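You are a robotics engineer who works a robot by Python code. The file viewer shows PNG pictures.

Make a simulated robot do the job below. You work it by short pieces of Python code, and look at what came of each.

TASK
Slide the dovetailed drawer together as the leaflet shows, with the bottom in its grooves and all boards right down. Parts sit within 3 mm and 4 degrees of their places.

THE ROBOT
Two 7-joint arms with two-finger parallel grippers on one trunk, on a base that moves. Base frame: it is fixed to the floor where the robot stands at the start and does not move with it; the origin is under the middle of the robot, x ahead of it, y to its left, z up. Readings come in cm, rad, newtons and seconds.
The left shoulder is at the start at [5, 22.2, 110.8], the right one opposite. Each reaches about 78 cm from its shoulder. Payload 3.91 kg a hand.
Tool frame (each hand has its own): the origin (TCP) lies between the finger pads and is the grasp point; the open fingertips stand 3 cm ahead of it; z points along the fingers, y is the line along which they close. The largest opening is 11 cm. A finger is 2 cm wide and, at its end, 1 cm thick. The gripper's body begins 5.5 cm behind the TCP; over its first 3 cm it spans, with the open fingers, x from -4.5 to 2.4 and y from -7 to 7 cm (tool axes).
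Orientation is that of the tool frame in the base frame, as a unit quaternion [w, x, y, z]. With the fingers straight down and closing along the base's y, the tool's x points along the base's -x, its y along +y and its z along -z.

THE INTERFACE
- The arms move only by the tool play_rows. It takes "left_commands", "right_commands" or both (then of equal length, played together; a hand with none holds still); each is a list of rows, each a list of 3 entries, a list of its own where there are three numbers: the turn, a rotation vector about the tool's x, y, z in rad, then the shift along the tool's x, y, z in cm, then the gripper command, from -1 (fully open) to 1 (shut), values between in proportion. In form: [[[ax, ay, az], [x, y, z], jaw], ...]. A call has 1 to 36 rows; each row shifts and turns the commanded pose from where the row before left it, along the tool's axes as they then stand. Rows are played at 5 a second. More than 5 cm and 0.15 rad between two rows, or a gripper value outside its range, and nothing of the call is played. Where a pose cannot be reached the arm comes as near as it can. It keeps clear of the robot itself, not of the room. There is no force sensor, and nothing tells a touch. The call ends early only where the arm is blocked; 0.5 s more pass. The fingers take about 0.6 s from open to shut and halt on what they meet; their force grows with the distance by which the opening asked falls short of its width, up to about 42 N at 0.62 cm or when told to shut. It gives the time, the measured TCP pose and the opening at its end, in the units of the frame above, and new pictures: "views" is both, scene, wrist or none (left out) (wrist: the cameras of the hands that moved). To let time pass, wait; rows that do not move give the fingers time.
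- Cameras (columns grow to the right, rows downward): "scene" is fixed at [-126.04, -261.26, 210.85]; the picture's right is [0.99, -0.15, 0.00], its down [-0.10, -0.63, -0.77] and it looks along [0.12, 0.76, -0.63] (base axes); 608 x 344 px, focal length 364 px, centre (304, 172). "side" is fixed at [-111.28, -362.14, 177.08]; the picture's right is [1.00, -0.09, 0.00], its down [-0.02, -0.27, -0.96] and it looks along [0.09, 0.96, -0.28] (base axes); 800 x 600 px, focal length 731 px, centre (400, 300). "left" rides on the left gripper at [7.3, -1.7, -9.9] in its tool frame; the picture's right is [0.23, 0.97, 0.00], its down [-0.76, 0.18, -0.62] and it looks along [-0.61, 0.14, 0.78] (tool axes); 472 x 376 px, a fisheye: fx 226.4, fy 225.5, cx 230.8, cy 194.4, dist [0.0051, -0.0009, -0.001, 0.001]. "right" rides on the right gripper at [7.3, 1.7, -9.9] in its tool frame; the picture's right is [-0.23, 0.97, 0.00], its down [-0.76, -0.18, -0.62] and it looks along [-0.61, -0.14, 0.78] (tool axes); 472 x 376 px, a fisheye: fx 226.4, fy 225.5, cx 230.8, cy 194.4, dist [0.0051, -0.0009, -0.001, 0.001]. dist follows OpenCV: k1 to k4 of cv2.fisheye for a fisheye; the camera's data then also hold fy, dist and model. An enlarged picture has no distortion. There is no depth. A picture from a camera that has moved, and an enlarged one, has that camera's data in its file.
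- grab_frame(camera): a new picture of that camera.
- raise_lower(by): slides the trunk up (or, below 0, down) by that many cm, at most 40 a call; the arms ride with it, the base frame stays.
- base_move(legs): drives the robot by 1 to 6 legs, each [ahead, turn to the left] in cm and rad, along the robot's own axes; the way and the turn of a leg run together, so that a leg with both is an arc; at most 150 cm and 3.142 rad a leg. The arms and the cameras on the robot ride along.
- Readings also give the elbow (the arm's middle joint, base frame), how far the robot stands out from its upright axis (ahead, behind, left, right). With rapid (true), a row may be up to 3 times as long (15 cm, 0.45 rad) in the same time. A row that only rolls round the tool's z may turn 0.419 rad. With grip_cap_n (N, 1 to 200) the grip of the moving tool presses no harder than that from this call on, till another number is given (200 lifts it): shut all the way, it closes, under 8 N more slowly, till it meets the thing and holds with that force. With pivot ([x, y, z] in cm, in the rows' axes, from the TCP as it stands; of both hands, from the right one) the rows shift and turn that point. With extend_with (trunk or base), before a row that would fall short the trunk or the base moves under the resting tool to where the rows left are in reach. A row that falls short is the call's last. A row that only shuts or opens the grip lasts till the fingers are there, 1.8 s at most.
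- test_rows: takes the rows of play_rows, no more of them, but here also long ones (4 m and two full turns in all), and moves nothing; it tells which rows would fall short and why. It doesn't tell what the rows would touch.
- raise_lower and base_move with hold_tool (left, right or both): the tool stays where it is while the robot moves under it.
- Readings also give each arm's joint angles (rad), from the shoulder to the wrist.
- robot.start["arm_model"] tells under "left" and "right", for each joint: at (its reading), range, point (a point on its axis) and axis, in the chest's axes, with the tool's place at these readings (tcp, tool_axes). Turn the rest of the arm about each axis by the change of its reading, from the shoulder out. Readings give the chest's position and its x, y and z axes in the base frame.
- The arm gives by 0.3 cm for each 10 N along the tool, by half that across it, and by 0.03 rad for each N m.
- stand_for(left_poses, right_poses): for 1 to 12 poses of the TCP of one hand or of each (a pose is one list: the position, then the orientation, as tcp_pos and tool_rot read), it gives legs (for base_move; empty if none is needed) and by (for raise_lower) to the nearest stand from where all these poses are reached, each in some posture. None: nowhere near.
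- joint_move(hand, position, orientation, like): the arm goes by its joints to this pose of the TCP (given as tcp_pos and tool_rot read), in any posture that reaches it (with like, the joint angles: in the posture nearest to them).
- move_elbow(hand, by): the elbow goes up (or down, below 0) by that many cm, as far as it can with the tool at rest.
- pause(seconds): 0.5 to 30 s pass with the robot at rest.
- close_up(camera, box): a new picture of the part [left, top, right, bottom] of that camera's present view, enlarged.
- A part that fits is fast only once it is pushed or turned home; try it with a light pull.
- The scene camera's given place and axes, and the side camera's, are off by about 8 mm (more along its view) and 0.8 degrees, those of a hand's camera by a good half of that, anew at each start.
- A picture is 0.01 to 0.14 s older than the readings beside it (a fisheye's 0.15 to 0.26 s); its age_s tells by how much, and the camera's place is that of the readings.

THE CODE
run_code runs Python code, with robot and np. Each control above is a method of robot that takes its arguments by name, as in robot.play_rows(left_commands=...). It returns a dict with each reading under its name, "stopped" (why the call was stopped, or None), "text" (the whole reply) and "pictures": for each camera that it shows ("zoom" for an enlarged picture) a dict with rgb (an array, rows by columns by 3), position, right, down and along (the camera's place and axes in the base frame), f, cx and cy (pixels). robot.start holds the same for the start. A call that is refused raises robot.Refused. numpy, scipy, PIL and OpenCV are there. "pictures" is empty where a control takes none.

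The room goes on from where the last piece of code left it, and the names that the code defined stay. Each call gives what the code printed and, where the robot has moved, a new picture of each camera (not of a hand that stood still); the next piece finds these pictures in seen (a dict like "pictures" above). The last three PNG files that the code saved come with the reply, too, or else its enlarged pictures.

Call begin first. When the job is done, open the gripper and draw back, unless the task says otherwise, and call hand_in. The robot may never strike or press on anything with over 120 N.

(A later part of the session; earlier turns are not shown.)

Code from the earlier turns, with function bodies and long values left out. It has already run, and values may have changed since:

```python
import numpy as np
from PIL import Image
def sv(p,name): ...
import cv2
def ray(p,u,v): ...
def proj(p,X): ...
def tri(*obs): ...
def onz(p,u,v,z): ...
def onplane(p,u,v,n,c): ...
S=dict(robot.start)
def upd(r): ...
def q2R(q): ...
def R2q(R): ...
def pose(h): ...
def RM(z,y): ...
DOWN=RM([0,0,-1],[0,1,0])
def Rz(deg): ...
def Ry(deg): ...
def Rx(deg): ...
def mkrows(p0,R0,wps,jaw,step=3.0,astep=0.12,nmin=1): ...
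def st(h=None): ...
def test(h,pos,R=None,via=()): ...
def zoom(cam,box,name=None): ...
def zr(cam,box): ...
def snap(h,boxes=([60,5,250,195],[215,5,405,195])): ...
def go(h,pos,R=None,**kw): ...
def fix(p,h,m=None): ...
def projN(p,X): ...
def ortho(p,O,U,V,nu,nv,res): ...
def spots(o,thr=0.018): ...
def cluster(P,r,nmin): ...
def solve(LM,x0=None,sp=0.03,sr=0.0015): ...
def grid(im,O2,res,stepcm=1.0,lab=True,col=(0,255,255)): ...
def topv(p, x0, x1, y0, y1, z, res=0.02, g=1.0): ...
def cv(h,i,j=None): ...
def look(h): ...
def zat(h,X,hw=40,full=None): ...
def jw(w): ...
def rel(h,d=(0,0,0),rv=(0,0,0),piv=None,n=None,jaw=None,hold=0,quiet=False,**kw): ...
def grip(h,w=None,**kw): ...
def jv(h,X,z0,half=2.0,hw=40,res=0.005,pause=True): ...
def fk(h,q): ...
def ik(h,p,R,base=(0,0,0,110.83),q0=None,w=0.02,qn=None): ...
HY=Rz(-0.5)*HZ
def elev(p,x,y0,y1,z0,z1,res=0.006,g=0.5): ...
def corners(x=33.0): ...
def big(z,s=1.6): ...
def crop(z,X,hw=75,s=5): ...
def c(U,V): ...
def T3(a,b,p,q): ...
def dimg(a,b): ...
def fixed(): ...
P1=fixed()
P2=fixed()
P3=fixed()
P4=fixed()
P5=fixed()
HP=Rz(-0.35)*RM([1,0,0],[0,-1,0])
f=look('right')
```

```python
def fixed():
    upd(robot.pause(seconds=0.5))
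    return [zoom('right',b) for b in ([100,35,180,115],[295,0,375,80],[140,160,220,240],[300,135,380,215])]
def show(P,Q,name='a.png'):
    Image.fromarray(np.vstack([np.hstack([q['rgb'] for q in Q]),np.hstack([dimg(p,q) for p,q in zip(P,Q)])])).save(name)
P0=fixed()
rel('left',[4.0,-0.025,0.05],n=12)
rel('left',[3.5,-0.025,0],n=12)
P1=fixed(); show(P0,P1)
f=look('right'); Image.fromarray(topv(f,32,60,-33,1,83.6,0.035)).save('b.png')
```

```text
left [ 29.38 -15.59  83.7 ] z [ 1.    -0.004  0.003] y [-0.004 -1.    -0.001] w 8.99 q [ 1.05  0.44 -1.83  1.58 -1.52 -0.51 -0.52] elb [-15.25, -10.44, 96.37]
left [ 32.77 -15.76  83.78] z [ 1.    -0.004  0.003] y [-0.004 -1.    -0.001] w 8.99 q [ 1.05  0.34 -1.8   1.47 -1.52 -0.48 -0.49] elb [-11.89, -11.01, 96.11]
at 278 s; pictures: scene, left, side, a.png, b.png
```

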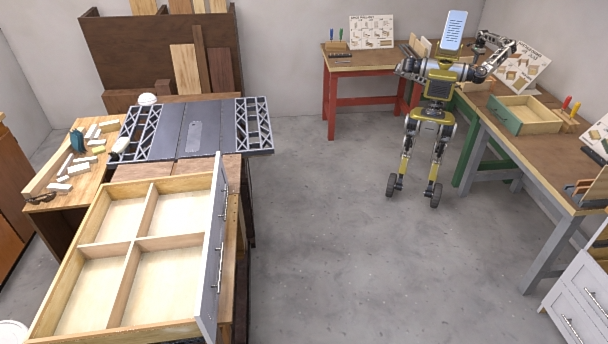

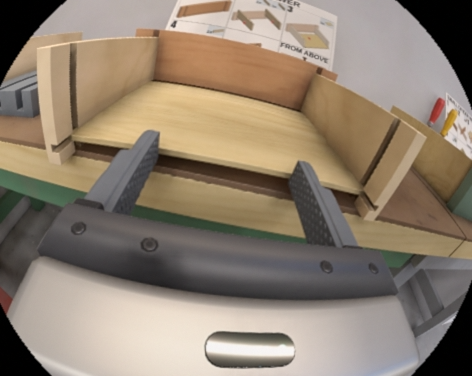

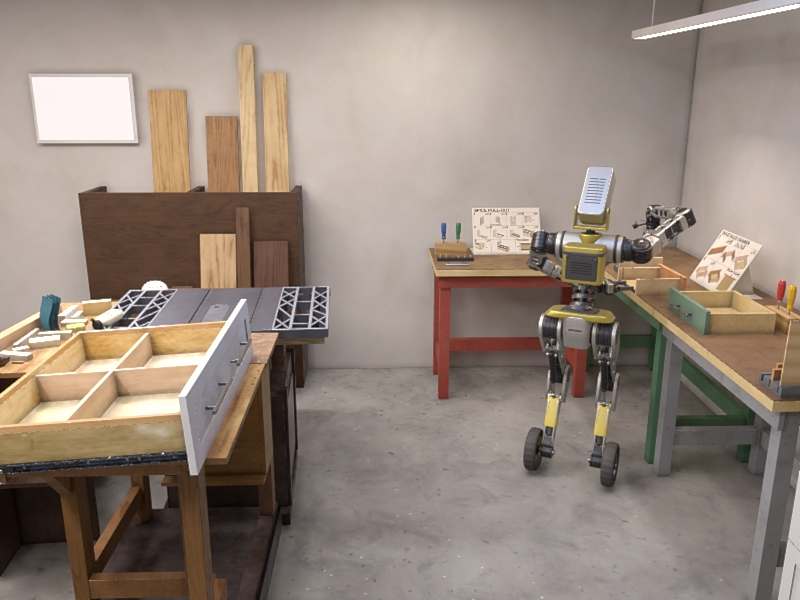

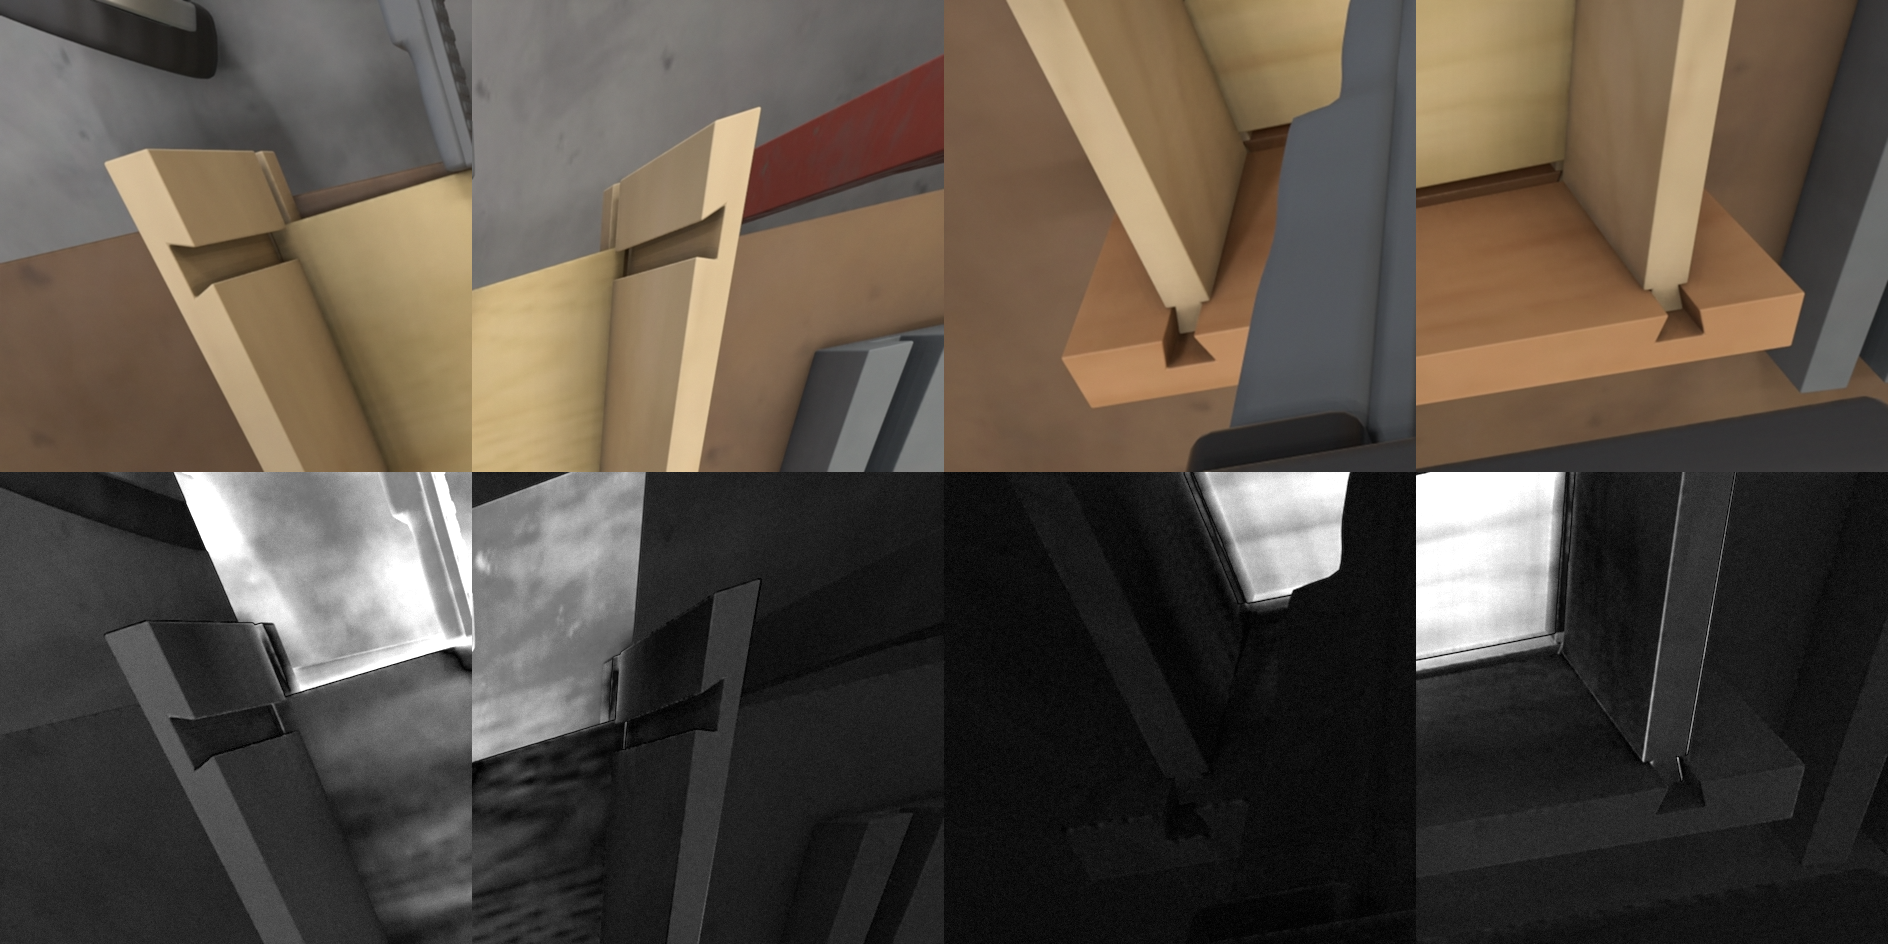

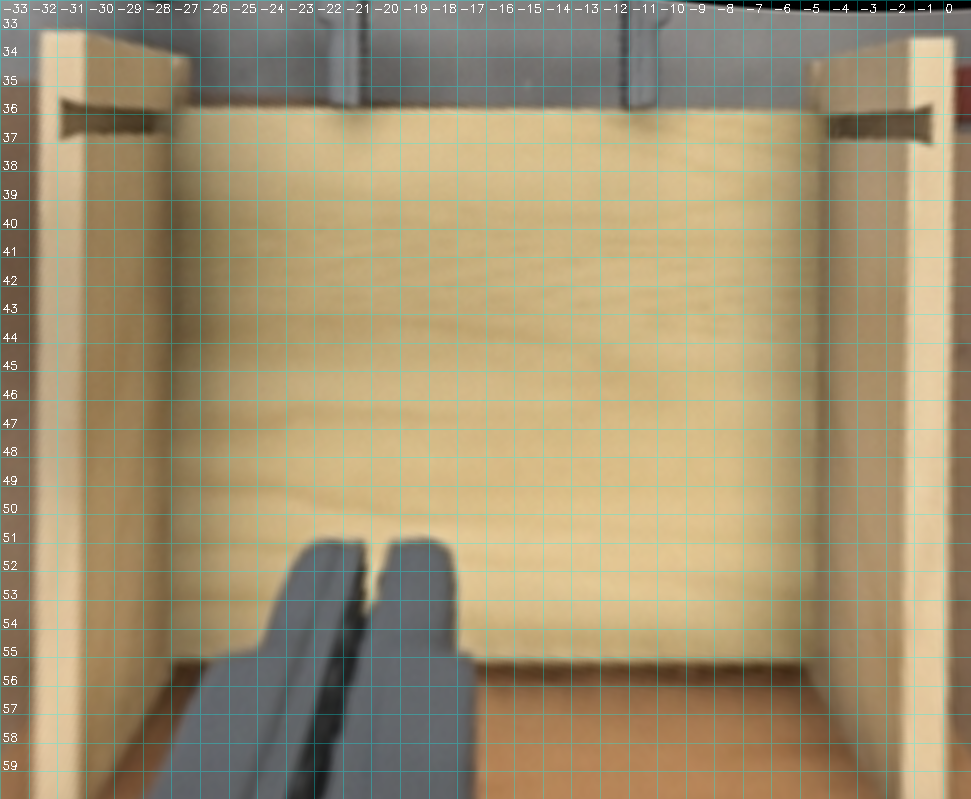

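```python
def shift(a,b,box):
    l,t,r_,bt=box
    def g(z):
        x=cv2.cvtColor(np.ascontiguousarray(z['rgb']),cv2.COLOR_RGB2GRAY).astype(np.float32);return cv2.GaussianBlur(x,(0,0),1.2)
    A,B=g(a),g(b);m=14
    T_=A[t:bt,l:r_];Sx=B[max(t-m,0):bt+m,max(l-m,0):r_+m]
    R_=cv2.matchTemplate(Sx,T_,cv2.TM_CCOEFF_NORMED);v,u=np.unravel_index(R_.argmax(),R_.shape)
    def sp(x,i): return i+(0.5*(x[i-1]-x[i+1])/(x[i-1]-2*x[i]+x[i+1]) if 0<i<len(x)-1 else 0)
    return np.round([sp(R_[v],u)-min(m,l),sp(R_[:,u],v)-min(m,t)],1)
def rep(P,Q): print('sideA',shift(P[0],Q[0],(85,130,170,190)),'sideB',shift(P[1],Q[1],(230,90,300,150)),'frontA',shift(P[2],Q[2],(100,335,180,420)),'frontB',shift(P[3],Q[3],(340,275,405,360)))
for d in (0.45,0.25,0.2,0.15):
    rel('left',[d,0,0],n=4)
    P2=fixed(); rep(P1,P2)
show(P1,P2)
f=look('right'); Image.fromarray(topv(f,32,60,-33,1,83.6,0.035)).save('b.png')
```

```text
left [ 33.15 -15.63  83.71] z [ 1.    -0.003  0.006] y [-0.003 -1.    -0.003] w 8.99 q [ 1.05  0.32 -1.8   1.45 -1.52 -0.48 -0.48] elb [-11.4, -11.35, 96.14]
sideA [0.1 0.3] sideB [-0.   0.3] frontA [0.1 0.1] frontB [-0.1  0.1]
left [ 33.57 -15.63  83.76] z [ 1.    -0.001  0.006] y [-0.001 -1.    -0.001] w 8.99 q [ 1.05  0.31 -1.8   1.44 -1.52 -0.48 -0.48] elb [-11.34, -11.13, 95.91]
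sideA [0.1 0.1] sideB [0.1 0.1] frontA [0.1 0. ] frontB [0.1 0.1]
left [ 33.55 -15.75  83.71] z [ 1.    -0.001  0.004] y [-0.001 -1.    -0.001] w 8.99 q [ 1.06  0.31 -1.8   1.44 -1.52 -0.48 -0.48] elb [-11.26, -11.47, 96.26]
sideA [0.1 0.2] sideB [0.  0.1] frontA [0.1 0.1] frontB [-0.  0.]
left [ 33.68 -15.64  83.66] z [ 1.    -0.001  0.004] y [-0.001 -1.    -0.001] w 8.99 q [ 1.05  0.3  -1.8   1.43 -1.52 -0.48 -0.47] elb [-10.89, -11.02, 96.05]
sideA [0.1 0.3] sideB [0.1 0.2] frontA [0.1 0.1] frontB [-0.   0.1]
at 284 s; pictures: scene, left, side, a.png, b.png
```

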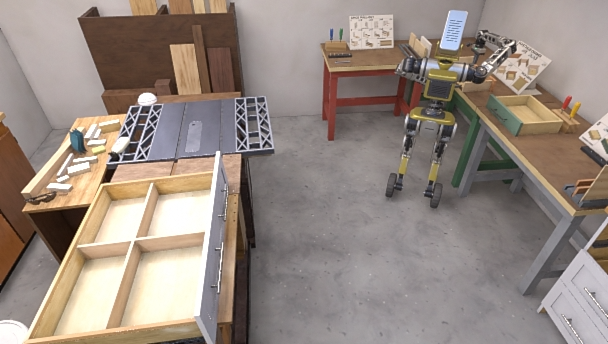

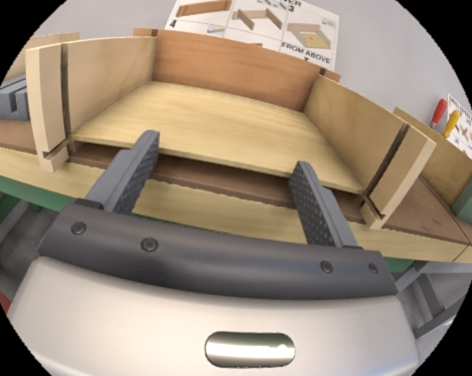

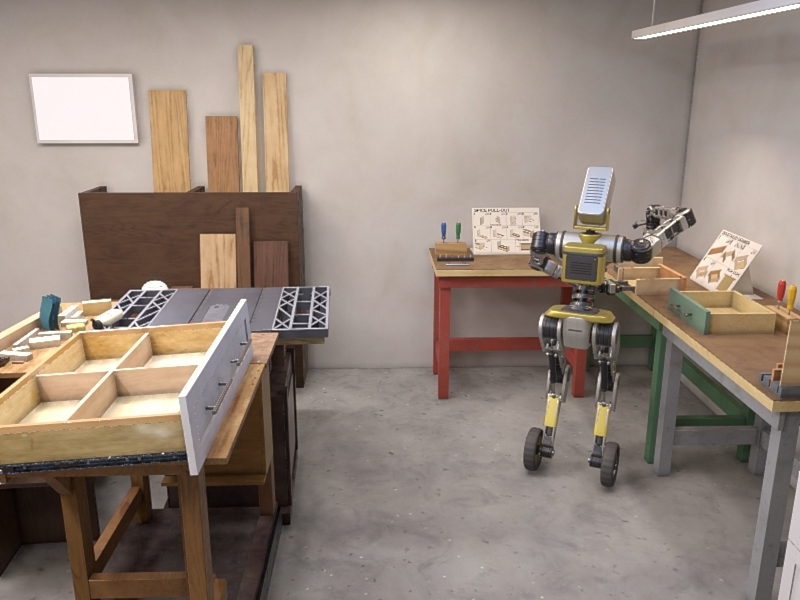

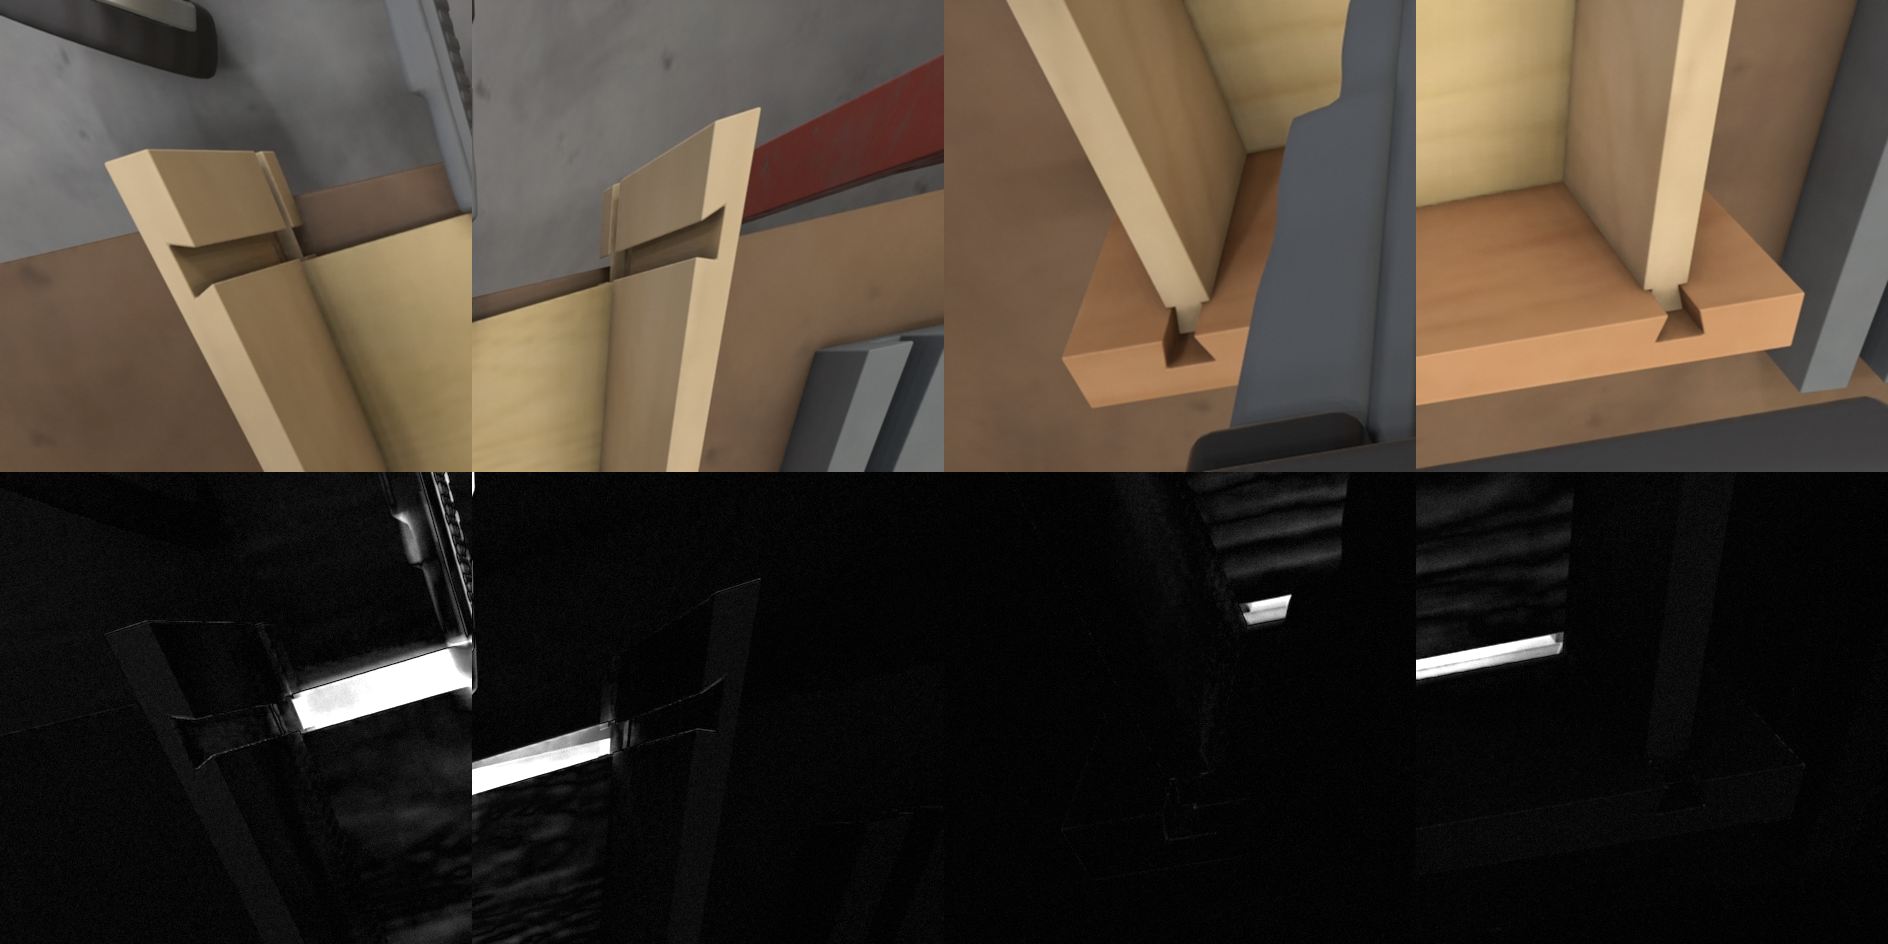

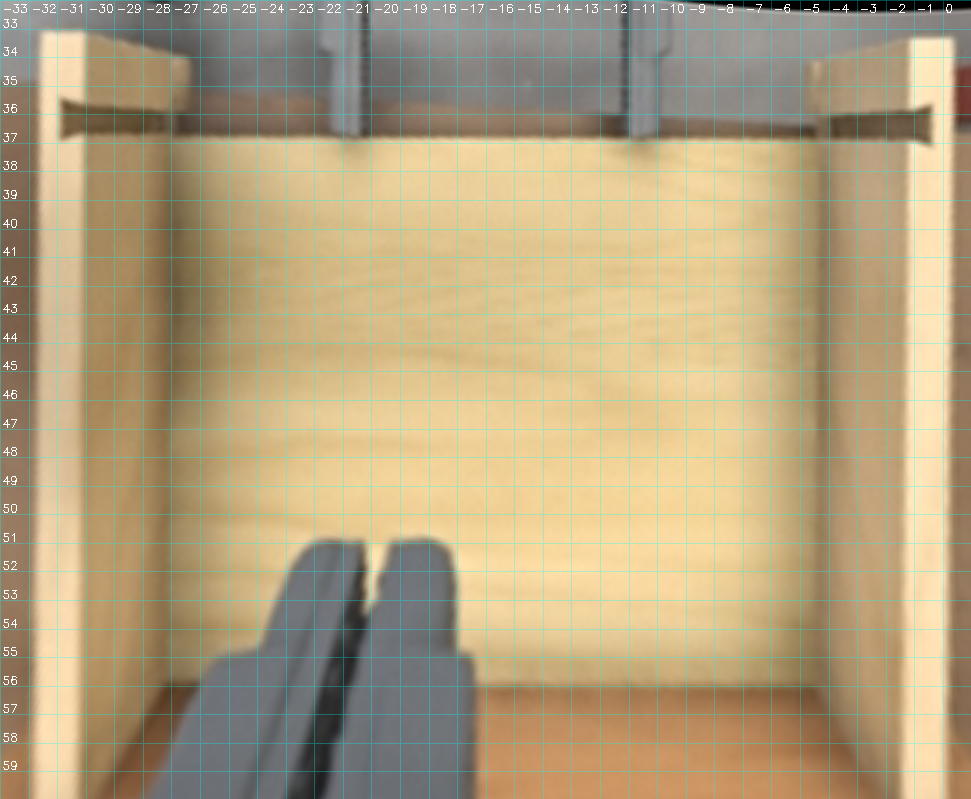

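```python
for k in range(8):
    rel('left',[0.1,0,0],rv=[0,0,-0.002 if k<2 else 0],n=3,quiet=True)
    P2=fixed(); rep(P1,P2)
    a=shift(P1[2],P2[2],(100,335,180,420));b=shift(P1[3],P2[3],(340,275,405,360))
    print(k,S['left_tcp_pos'],'panel',shift(P1[0],P2[0],(330,190,420,230)))
    if min(a[1],b[1])>0.5 or max(a[1],b[1])>2.0: break
show(P1,P2)
f=look('right')
za=zat('right',[36.5,-27,83.6],39,f);zb=zat('right',[36.5,-4.4,83.6],39,f)
Image.fromarray(np.hstack([topv(za,34,39,-29,-24,83.6,0.007,0.5),topv(zb,34,39,-7,-2,83.6,0.007,0.5)])).save('b.png')
```

```text
sideA [0.1 0.3] sideB [0.1 0.2] frontA [0.1 0.1] frontB [0.  0.1]
0 [33.84, -15.71, 83.53] panel [-14 -14]
sideA [0.1 0.2] sideB [0.1 0.2] frontA [0.1 0.2] frontB [0.1 0.1]
1 [34.03, -15.66, 83.65] panel [-14 -14]
sideA [0.2 0.7] sideB [-0.4  0.6] frontA [0.1 0.4] frontB [-0.9  1.7]
2 [34.08, -15.64, 83.66] panel [-14 -14]
sideA [0.6 0.8] sideB [-0.3  0.7] frontA [0.7 0.9] frontB [-1.2  2.9]
3 [34.13, -15.72, 83.71] panel [-14 -14]
at 289 s; pictures: scene, left, side, a.png, b.png
```

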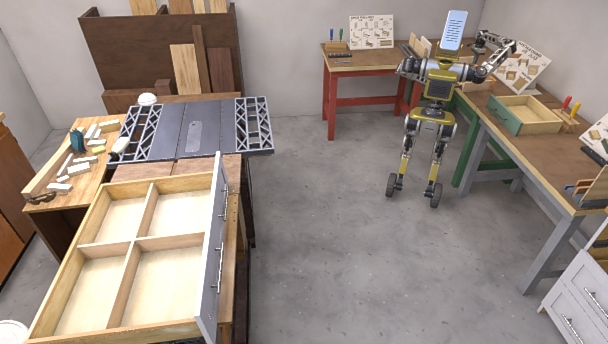

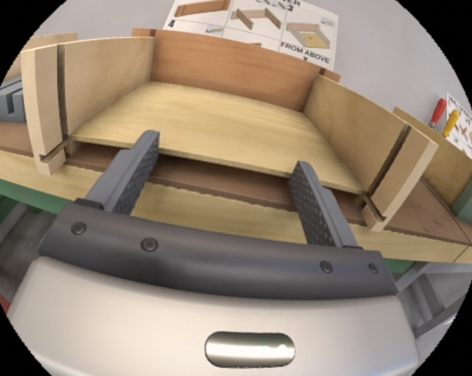

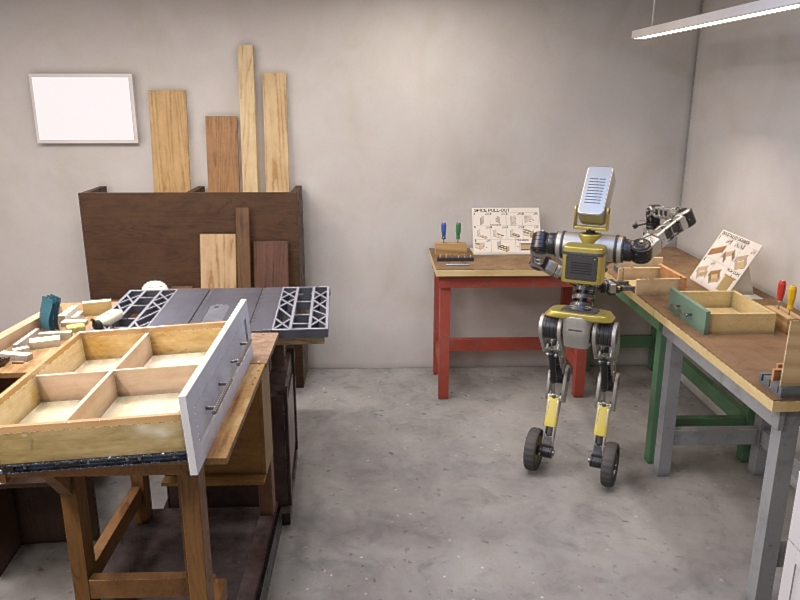

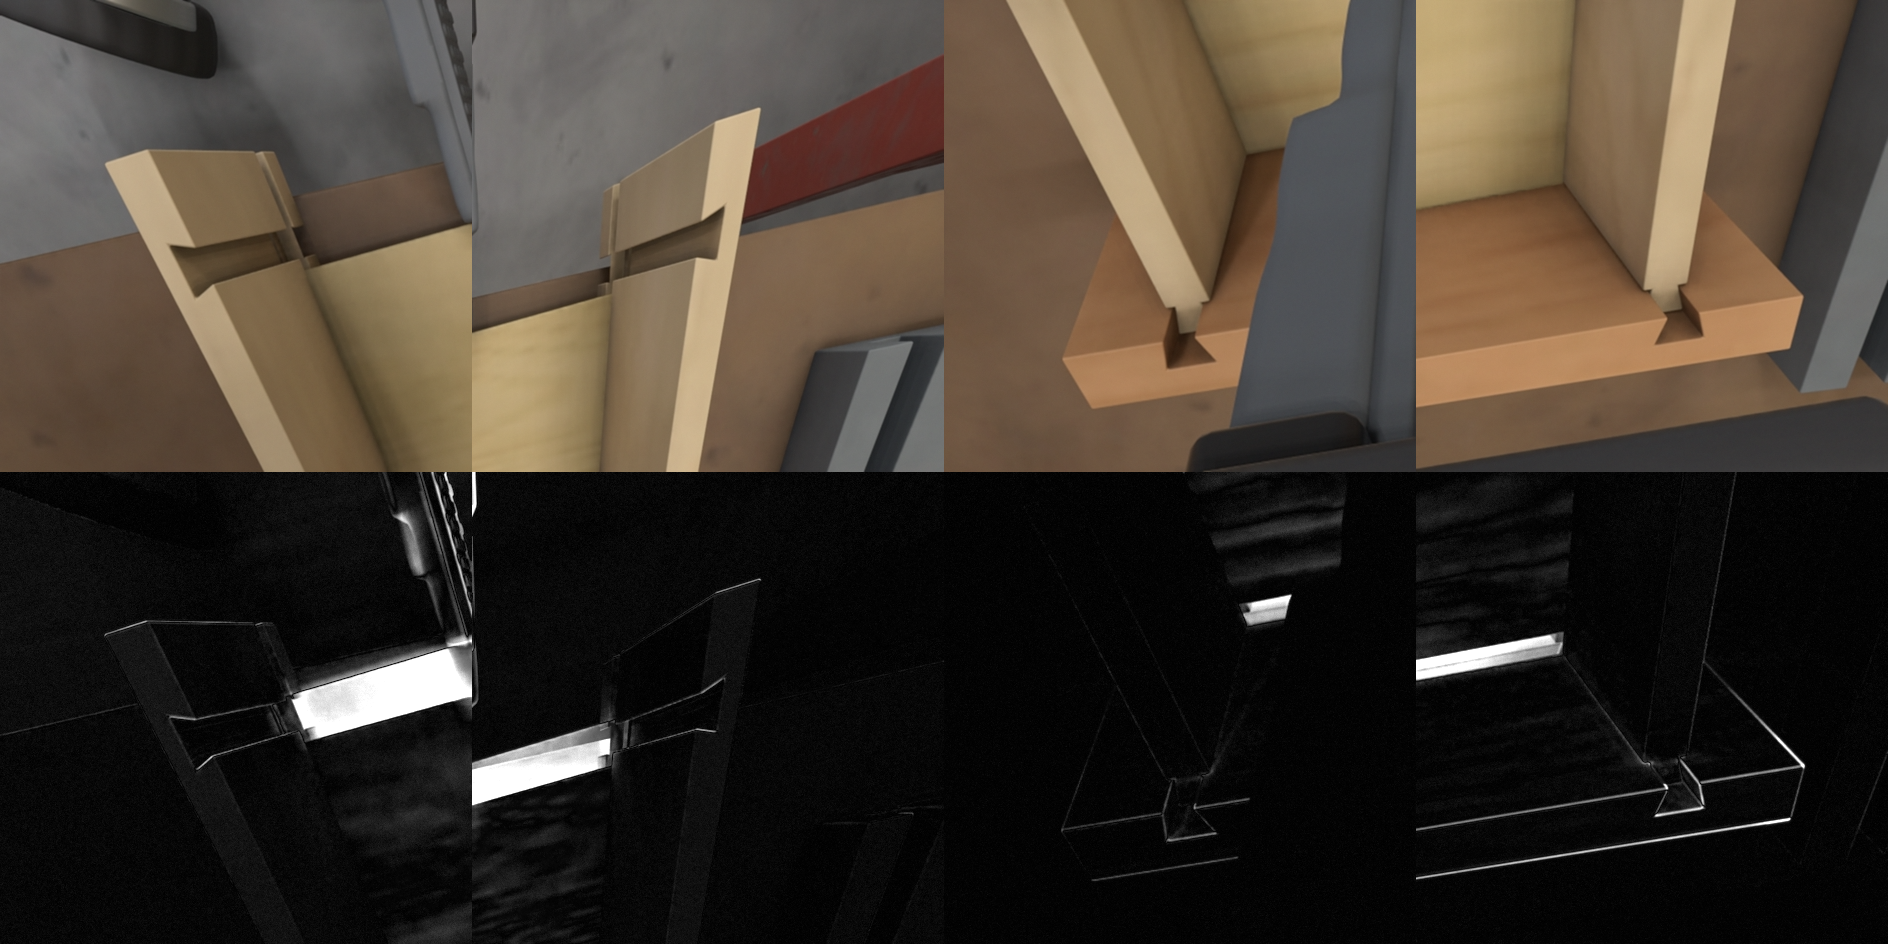

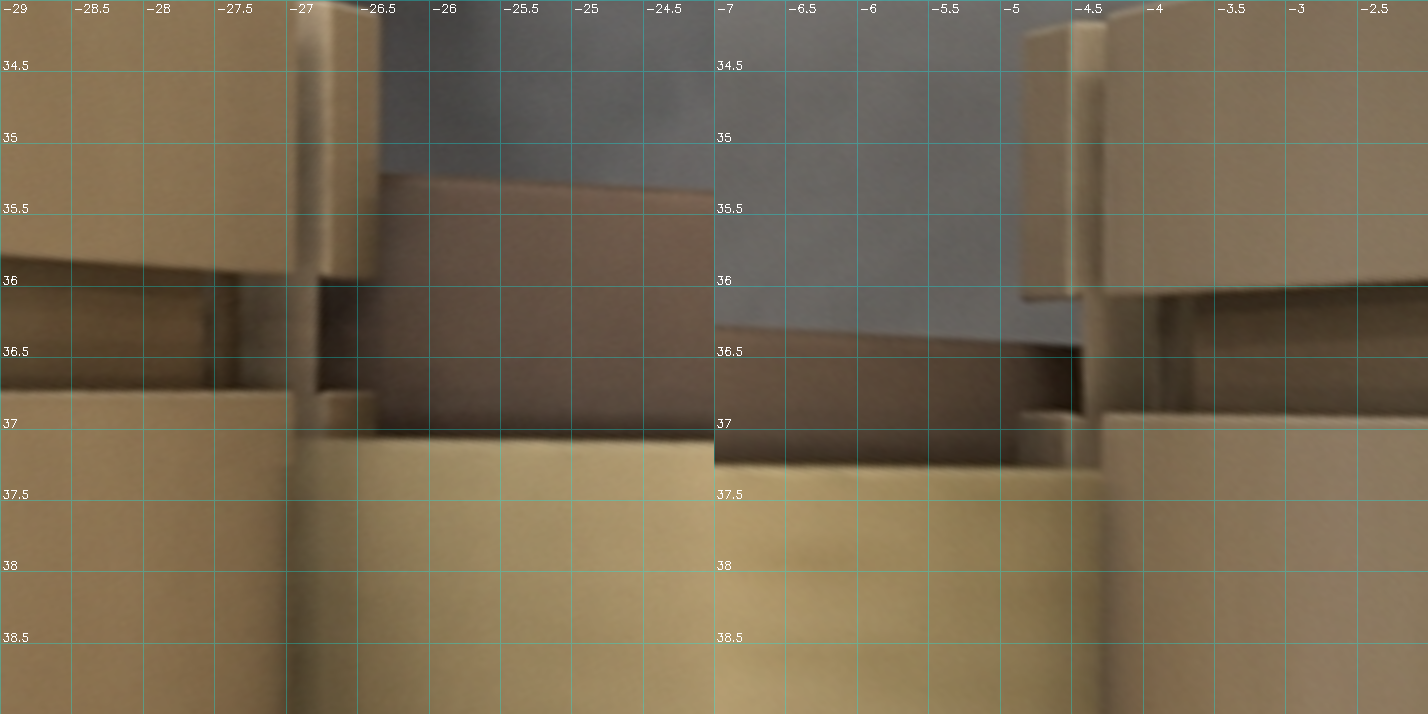

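```python
rel('left',[-3,0,0],n=4)
go('right',[44,-40,110],Rz(30)*DOWN,via=[([44,-20,107],DOWN)])
Rl=Rz(150)*DOWN
via=[([20,-15.6,85],HP),([20,-14,98],Ry(35)*HP)]
t=test('left',[6,-10,110],Rl,via=via+[([14,-12,106],Ry(75)*HP)])
if 'every row' in t['text']:
    go('left',[6,-10,110],Rl,via=via+[([14,-12,106],Ry(75)*HP)])
print(S['stands out'],S['chest position'])
```

```text
left [ 31.21 -15.67  83.59] z [ 1.    -0.01   0.004] y [-0.01  -1.    -0.001] w 8.99 q [ 1.05  0.39 -1.81  1.52 -1.54 -0.48 -0.48] elb [-13.53, -10.38, 96.24]
right [ 44.13 -39.83 110.  ] z [-0.004  0.001 -1.   ] y [-0.504  0.864  0.003] w 0.22 q [ 2.49  1.28 -1.96  2.02 -1.12  1.9  -1.85] elb [48.79, -66.3, 118.56]
every row is in reach
left [  5.89 -10.14 110.03] z [ 0.003 -0.003 -1.   ] y [-0.506 -0.863  0.001] w 8.99 q [ 1.88  0.69 -1.34  1.8  -1.22  1.91 -0.38] elb [-20.82, -7.78, 118.83]
[45.4, 29.3, 46.3, 56.8] [-0.41, -51.77, 111.07]
at 298 s; pictures: scene, right, left, side
```

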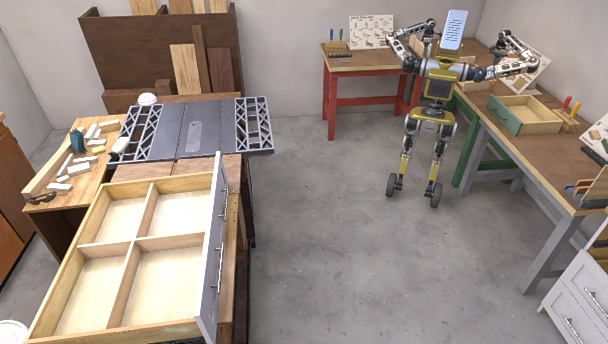

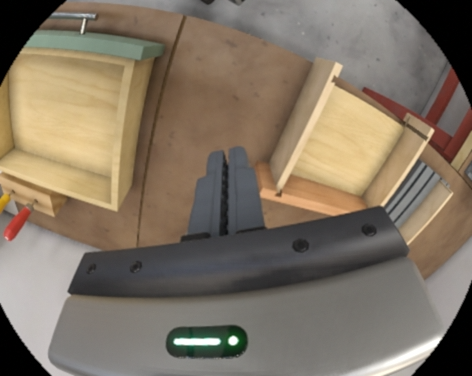

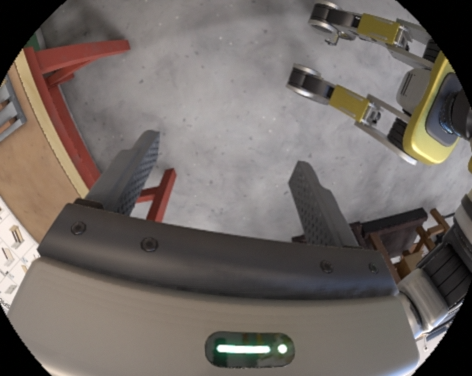

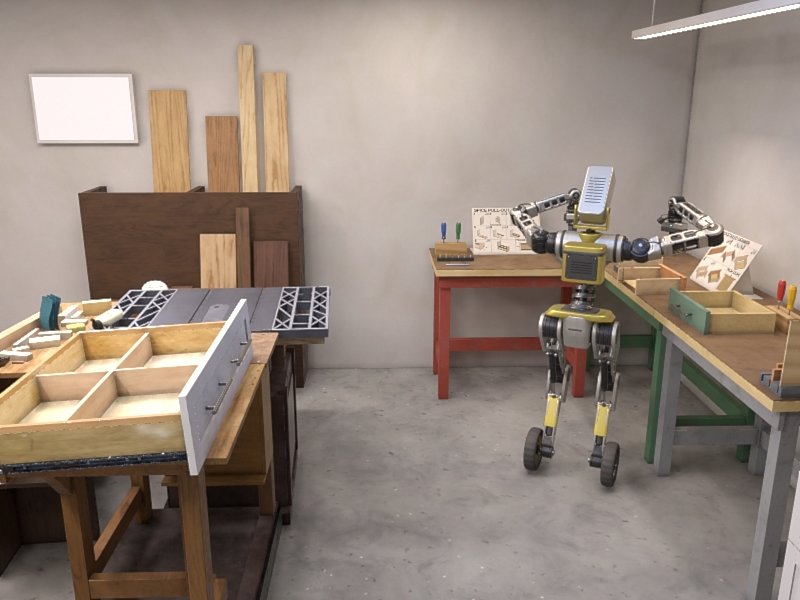

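```python
base=(-3,-12,3,111)
for p,R,q0 in [([47.5,16.8,89.5],Rz(-3)*DOWN,[1.8,.5,-1.5,1.3,-1.3,1.6,-2.3]),([36.4,-8.7,98],Rz(270)*DOWN,[1.8,.3,-1.5,1.3,-1.3,1.6,2.5]),([36.4,-8.7,88.7],Rz(270)*DOWN,[1.8,.3,-1.5,1.3,-1.3,1.6,2.5])]:
    q,e,mg,el=ik('left',p,R,base,q0,w=0.3,qn=np.array(q0));print('L',q.round(2),round(e,2),round(mg,2),el.round(0))
q0=[1.9,0.5,-1.7,1.4,-1.3,1.6,-2];q,e,mg,el=ik('right',[42,-32,96],DOWN,base,q0,w=0.3,qn=np.array(q0));print('R',q.round(2),round(e,2),round(mg,2),el.round(0))
x,y,th=S['robot x, y, heading'];a=np.arctan2(-12-y,-3-x);d=np.hypot(-12-y,-3-x)
r=upd(robot.base_move(legs=[[0,float(a-th)],[float(d),0],[0,float(0.052-a)]])); print(r['stopped'],S['robot x, y, heading']); st()
```

```text
L [ 1.6   0.77 -1.7   1.41 -1.53  1.47 -2.61] 0.0 0.39 [ 23.  31. 111.]
L [ 1.78  0.31 -1.61  1.74 -1.37  1.56  2.94] 0.0 0.06 [ 29.  19. 117.]
L [ 1.6   0.3  -1.72  1.75 -1.56  1.43  2.96] 0.01 0.04 [ 29.  19. 112.]
R [ 1.84  0.88 -1.78  1.82 -1.41  1.53 -2.17] 0.0 0.48 [ 24. -55. 116.]
None [-3.4, -12.52, 0.063]
left [ 34.97   5.27 109.99] z [ 0. -0. -1.] y [-0.998 -0.057  0.   ] w 8.99 q [ 1.87  0.68 -1.34  1.8  -1.23  1.92 -0.38] elb [21.93, 28.96, 118.82]
right [ 31.17 -43.03 109.84] z [-0.001  0.004 -1.   ] y [0.442 0.897 0.003] w 0.22 q [ 2.52  1.28 -2.01  2.02 -1.12  1.89 -1.86] elb [11.46, -61.79, 118.94]
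at 306 s; pictures: scene, right, left, side
```

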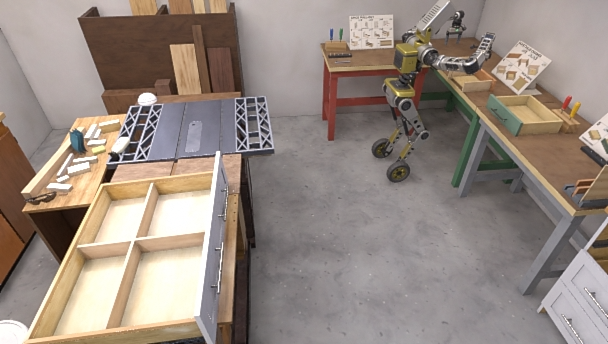

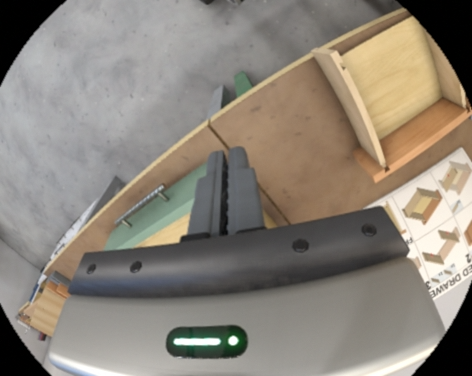

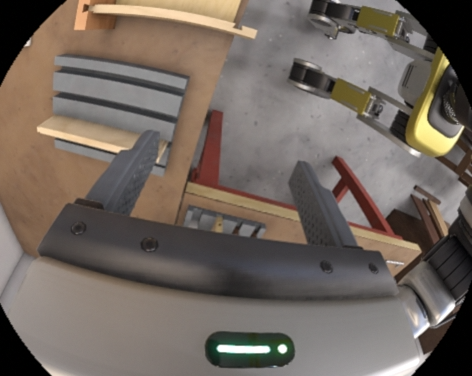

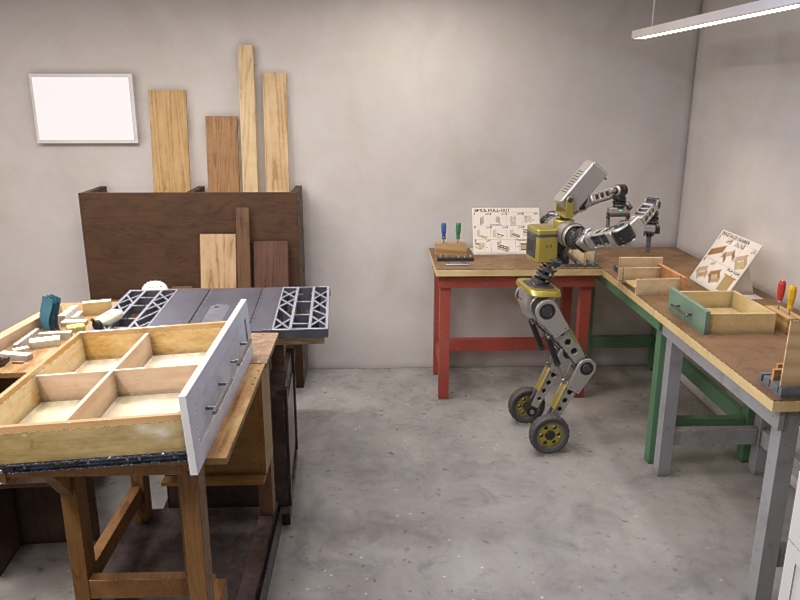

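```python
for hd in (20,30):
    base=(-3.4,-12.5,hd,111)
    for p,R,q0 in [([36.4,-8.7,98],Rz(270)*DOWN,[1.8,.3,-1.5,1.3,-1.3,1.6,2.5]),([36.4,-8.7,88.7],Rz(270)*DOWN,[1.8,.3,-1.5,1.3,-1.3,1.6,2.5])]:
        q,e,mg,el=ik('left',p,R,base,q0,w=0.3,qn=np.array(q0));print(hd,'L',q.round(2),round(e,2),round(mg,2),el.round(0))
    q0=[1.9,0.5,-1.7,1.4,-1.3,1.6,-2];q,e,mg,el=ik('right',[42,-32,96],DOWN,base,q0,w=0.3,qn=np.array(q0));print('R',q.round(2),round(e,2),round(mg,2),el.round(0))
Rk=Rz(-3.2)*DOWN
go('left',[47.5,16.85,99],Rk,jaw=jw(3.0),via=[([44,14,106],Rz(30)*DOWN)])
upd(robot.pause(seconds=0.5)); st('left')
f=look('left')
Image.fromarray(topv(f,40,60,10,24,90.95,0.025)).save('a.png')
```

```text
20 L [ 1.77 -0.06 -1.6   1.42 -1.37  1.56  2.7 ] 0.0 0.3 [ 22.  16. 117.]
20 L [ 1.6  -0.07 -1.71  1.43 -1.52  1.43  2.72] 0.0 0.28 [ 23.  16. 112.]
R [ 1.88  1.36 -1.77  2.07 -1.47  1.63 -2.09] 0.01 0.38 [ 26. -56. 113.]
30 L [ 1.77 -0.28 -1.58  1.22 -1.37  1.57  2.55] 0.0 0.12 [ 19.  14. 117.]
30 L [ 1.6  -0.29 -1.71  1.24 -1.5   1.44  2.57] 0.0 0.11 [ 19.  14. 111.]
R [ 1.87  1.68 -1.7   2.19 -1.5   1.73 -2.1 ] 0.01 0.28 [ 26. -56. 110.]
left [47.42 16.93 99.02] z [-0.006  0.002 -1.   ] y [0.056 0.998 0.002] w 3.02 q [ 1.71  0.73 -1.56  1.33 -1.49  1.7  -2.66] elb [21.89, 29.82, 114.39]
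left [47.4  16.91 99.06] z [-0.006  0.002 -1.   ] y [0.054 0.999 0.002] w 3.02 q [ 1.71  0.73 -1.56  1.34 -1.49  1.7  -2.65] elb [21.96, 29.9, 114.42]
at 310 s; pictures: scene, left, side, a.png
```

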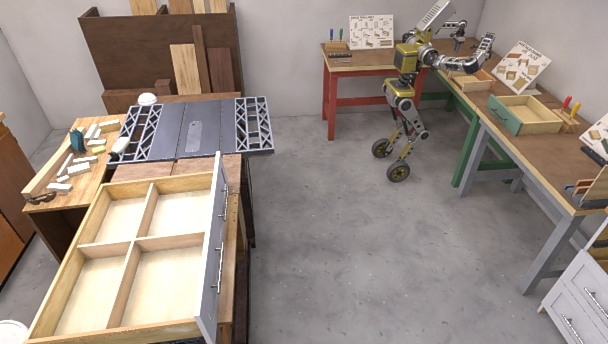

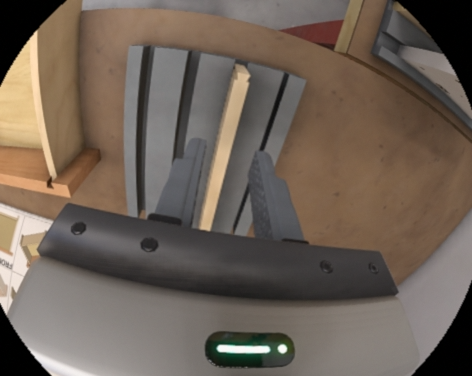

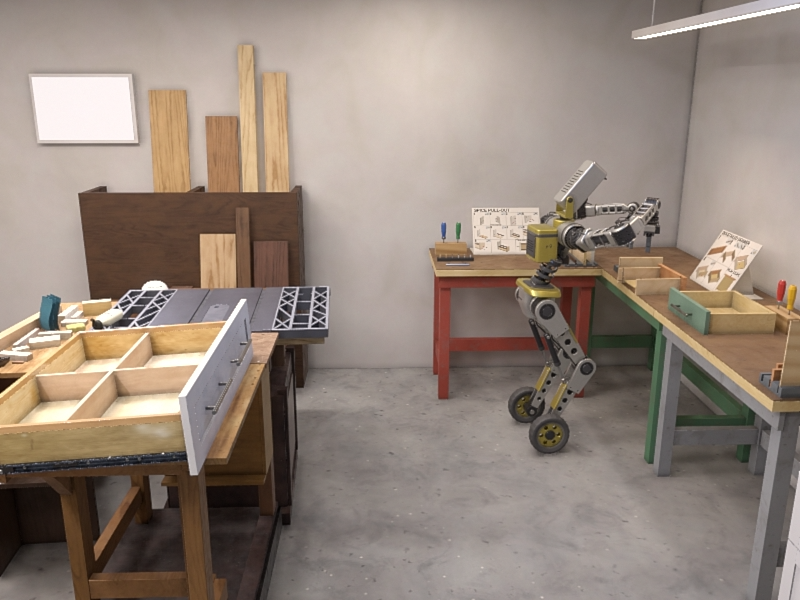

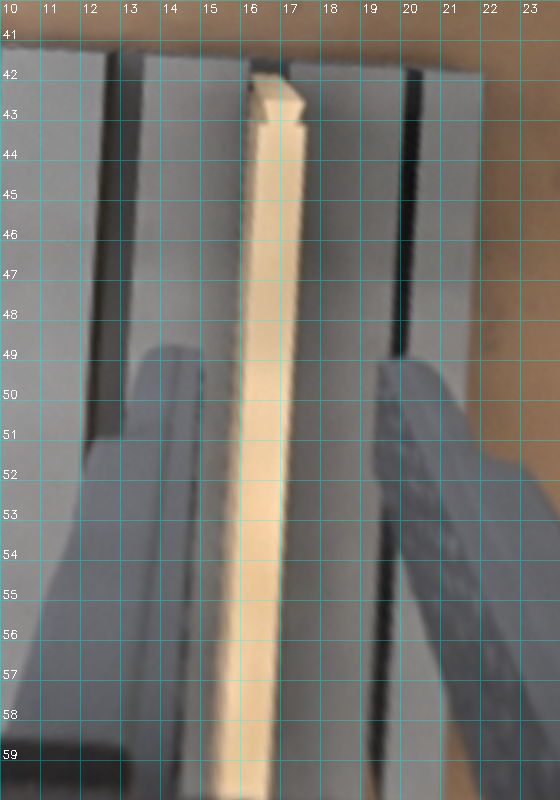

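```python
go('left',[47.5,16.78,89.5],Rk,step=1.5,via=[([47.5,16.78,96],Rk)])
grip('left',grip_cap_n=42)
upd(robot.pause(seconds=0.5)); st('left')
rel('left',[0,0,3.5],n=5)
rel('left',[0,0,10],n=5)
r=upd(robot.base_move(legs=[[0,0.28]])); print(r['stopped'],S['robot x, y, heading']); st()
Rn=Rz(269.6)*DOWN
via=[([42,12,103],Rz(15)*DOWN),([44,4,103],Rz(90)*DOWN),([45,2,103],Rz(180)*DOWN),([40,-6,103],Rn)]
test('left',[36.4,-8.7,88.7],Rn,via=via+[([36.4,-8.7,99],Rn)])
```

```text
left [47.53 16.71 89.45] z [ 0.004 -0.    -1.   ] y [0.056 0.998 0.   ] w 3.02 q [ 1.54  0.74 -1.61  1.37 -1.58  1.51 -2.64] elb [21.98, 30.32, 110.38]
left [47.41 16.93 89.45] z [ 0.004  0.006 -1.   ] y [0.056 0.998 0.006] w 1.14 q [ 1.54  0.74 -1.61  1.37 -1.59  1.51 -2.64] elb [21.87, 30.42, 110.08]
left [47.41 16.93 89.45] z [ 0.004  0.006 -1.   ] y [0.056 0.998 0.006] w 1.14 q [ 1.54  0.74 -1.61  1.37 -1.59  1.51 -2.64] elb [21.87, 30.42, 110.08]
left [47.4  16.63 92.89] z [ 0.  0. -1.] y [0.058 0.998 0.   ] w 1.14 q [ 1.6   0.75 -1.58  1.37 -1.55  1.58 -2.64] elb [22.02, 30.51, 111.73]
left [ 47.55  16.74 103.01] z [ 0.     0.002 -1.   ] y [0.056 0.998 0.002] w 1.14 q [ 1.76  0.71 -1.53  1.3  -1.48  1.78 -2.66] elb [22.1, 29.24, 116.14]
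None [-3.43, -12.77, 0.343]
left [ 37.35  29.76 103.02] z [-0.     0.002 -1.   ] y [-0.223  0.975  0.002] w 1.14 q [ 1.76  0.71 -1.53  1.3  -1.48  1.77 -2.66] elb [9.3, 34.82, 116.43]
right [ 38.22 -32.18 109.9 ] z [-0.004  0.002 -1.   ] y [0.179 0.984 0.002] w 0.22 q [ 2.52  1.28 -2.01  2.02 -1.12  1.88 -1.86] elb [24.3, -55.64, 119.38]
every row is in reach
at 318 s; pictures: scene, right, left, side
```

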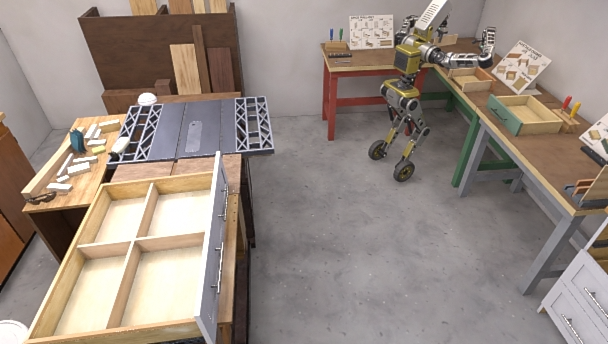

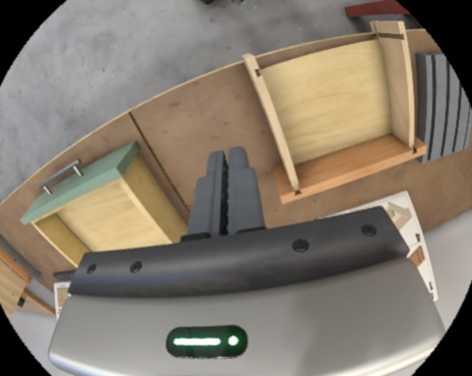

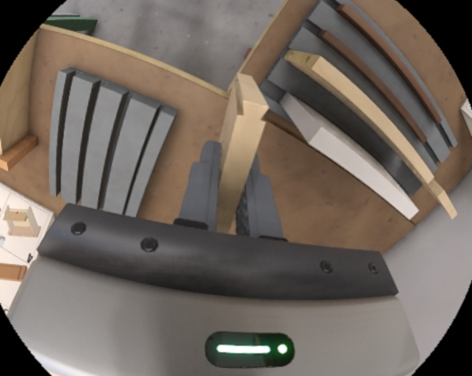

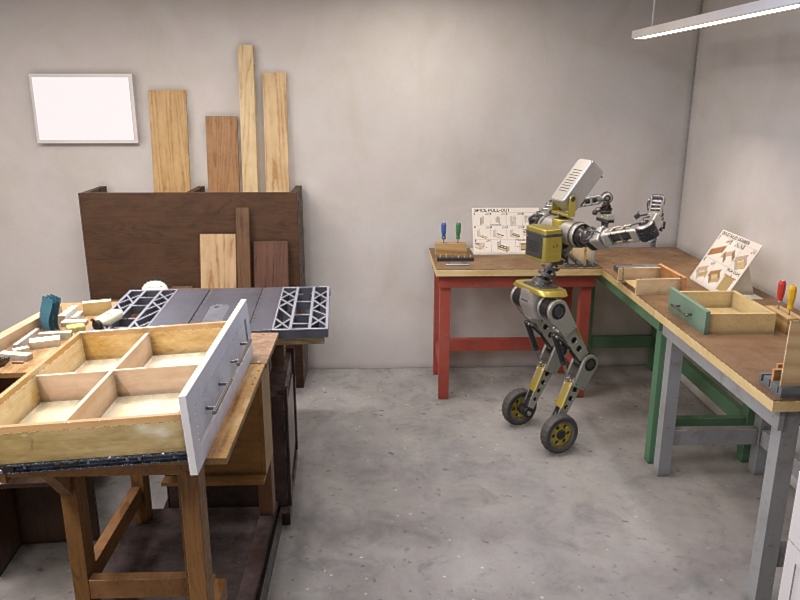

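```python
go('left',[36.4,-8.8,98.1],Rn,via=via+[([36.4,-8.8,101],Rn)],step=2.5,astep=0.11)
test('right',[42,-32.5,97],DOWN,via=[([42,-35,106],DOWN)])
go('right',[42,-32.5,97],DOWN,via=[([42,-35,106],DOWN)],step=2)
upd(robot.pause(seconds=0.5)); st()
zb,tb=jv('left',[36.4,-4],90.2,pause=False,res=0.005)
za,ta=jv('right',[36.4,-27.2],90.2,pause=False,res=0.005)
Image.fromarray(np.hstack([ta,tb])).save('a.png')
sv(zoom('side',[605,240,685,300]),'b.png')
```

```text
left [36.32 -8.74 98.04] z [-0.003 -0.003 -1.   ] y [ 1.    -0.008 -0.003] w 1.14 q [ 1.91 -0.08 -1.77  1.42 -1.19  1.41  2.65] elb [21.45, 15.66, 120.88]
every row is in reach
right [ 41.97 -32.41  96.96] z [ 0.    -0.004 -1.   ] y [-0.002  1.    -0.004] w 0.22 q [ 2.2   1.34 -2.11  2.06 -1.42  1.58 -2.12] elb [25.38, -56.23, 115.67]
left [36.36 -8.76 98.05] z [-0.003 -0.003 -1.   ] y [ 1.    -0.011 -0.003] w 1.14 q [ 1.91 -0.08 -1.77  1.42 -1.19  1.41  2.64] elb [21.45, 15.66, 120.88]
right [ 41.96 -32.43  96.99] z [ 0.    -0.002 -1.   ] y [-0.002  1.    -0.002] w 0.22 q [ 2.2   1.34 -2.11  2.06 -1.42  1.58 -2.12] elb [25.49, -56.13, 115.63]
cam [ 34.9   -1.92 107.97]
cam [ 34.72 -30.62 107.2 ]
at 333 s; pictures: scene, right, left, side, a.png, b.png
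```

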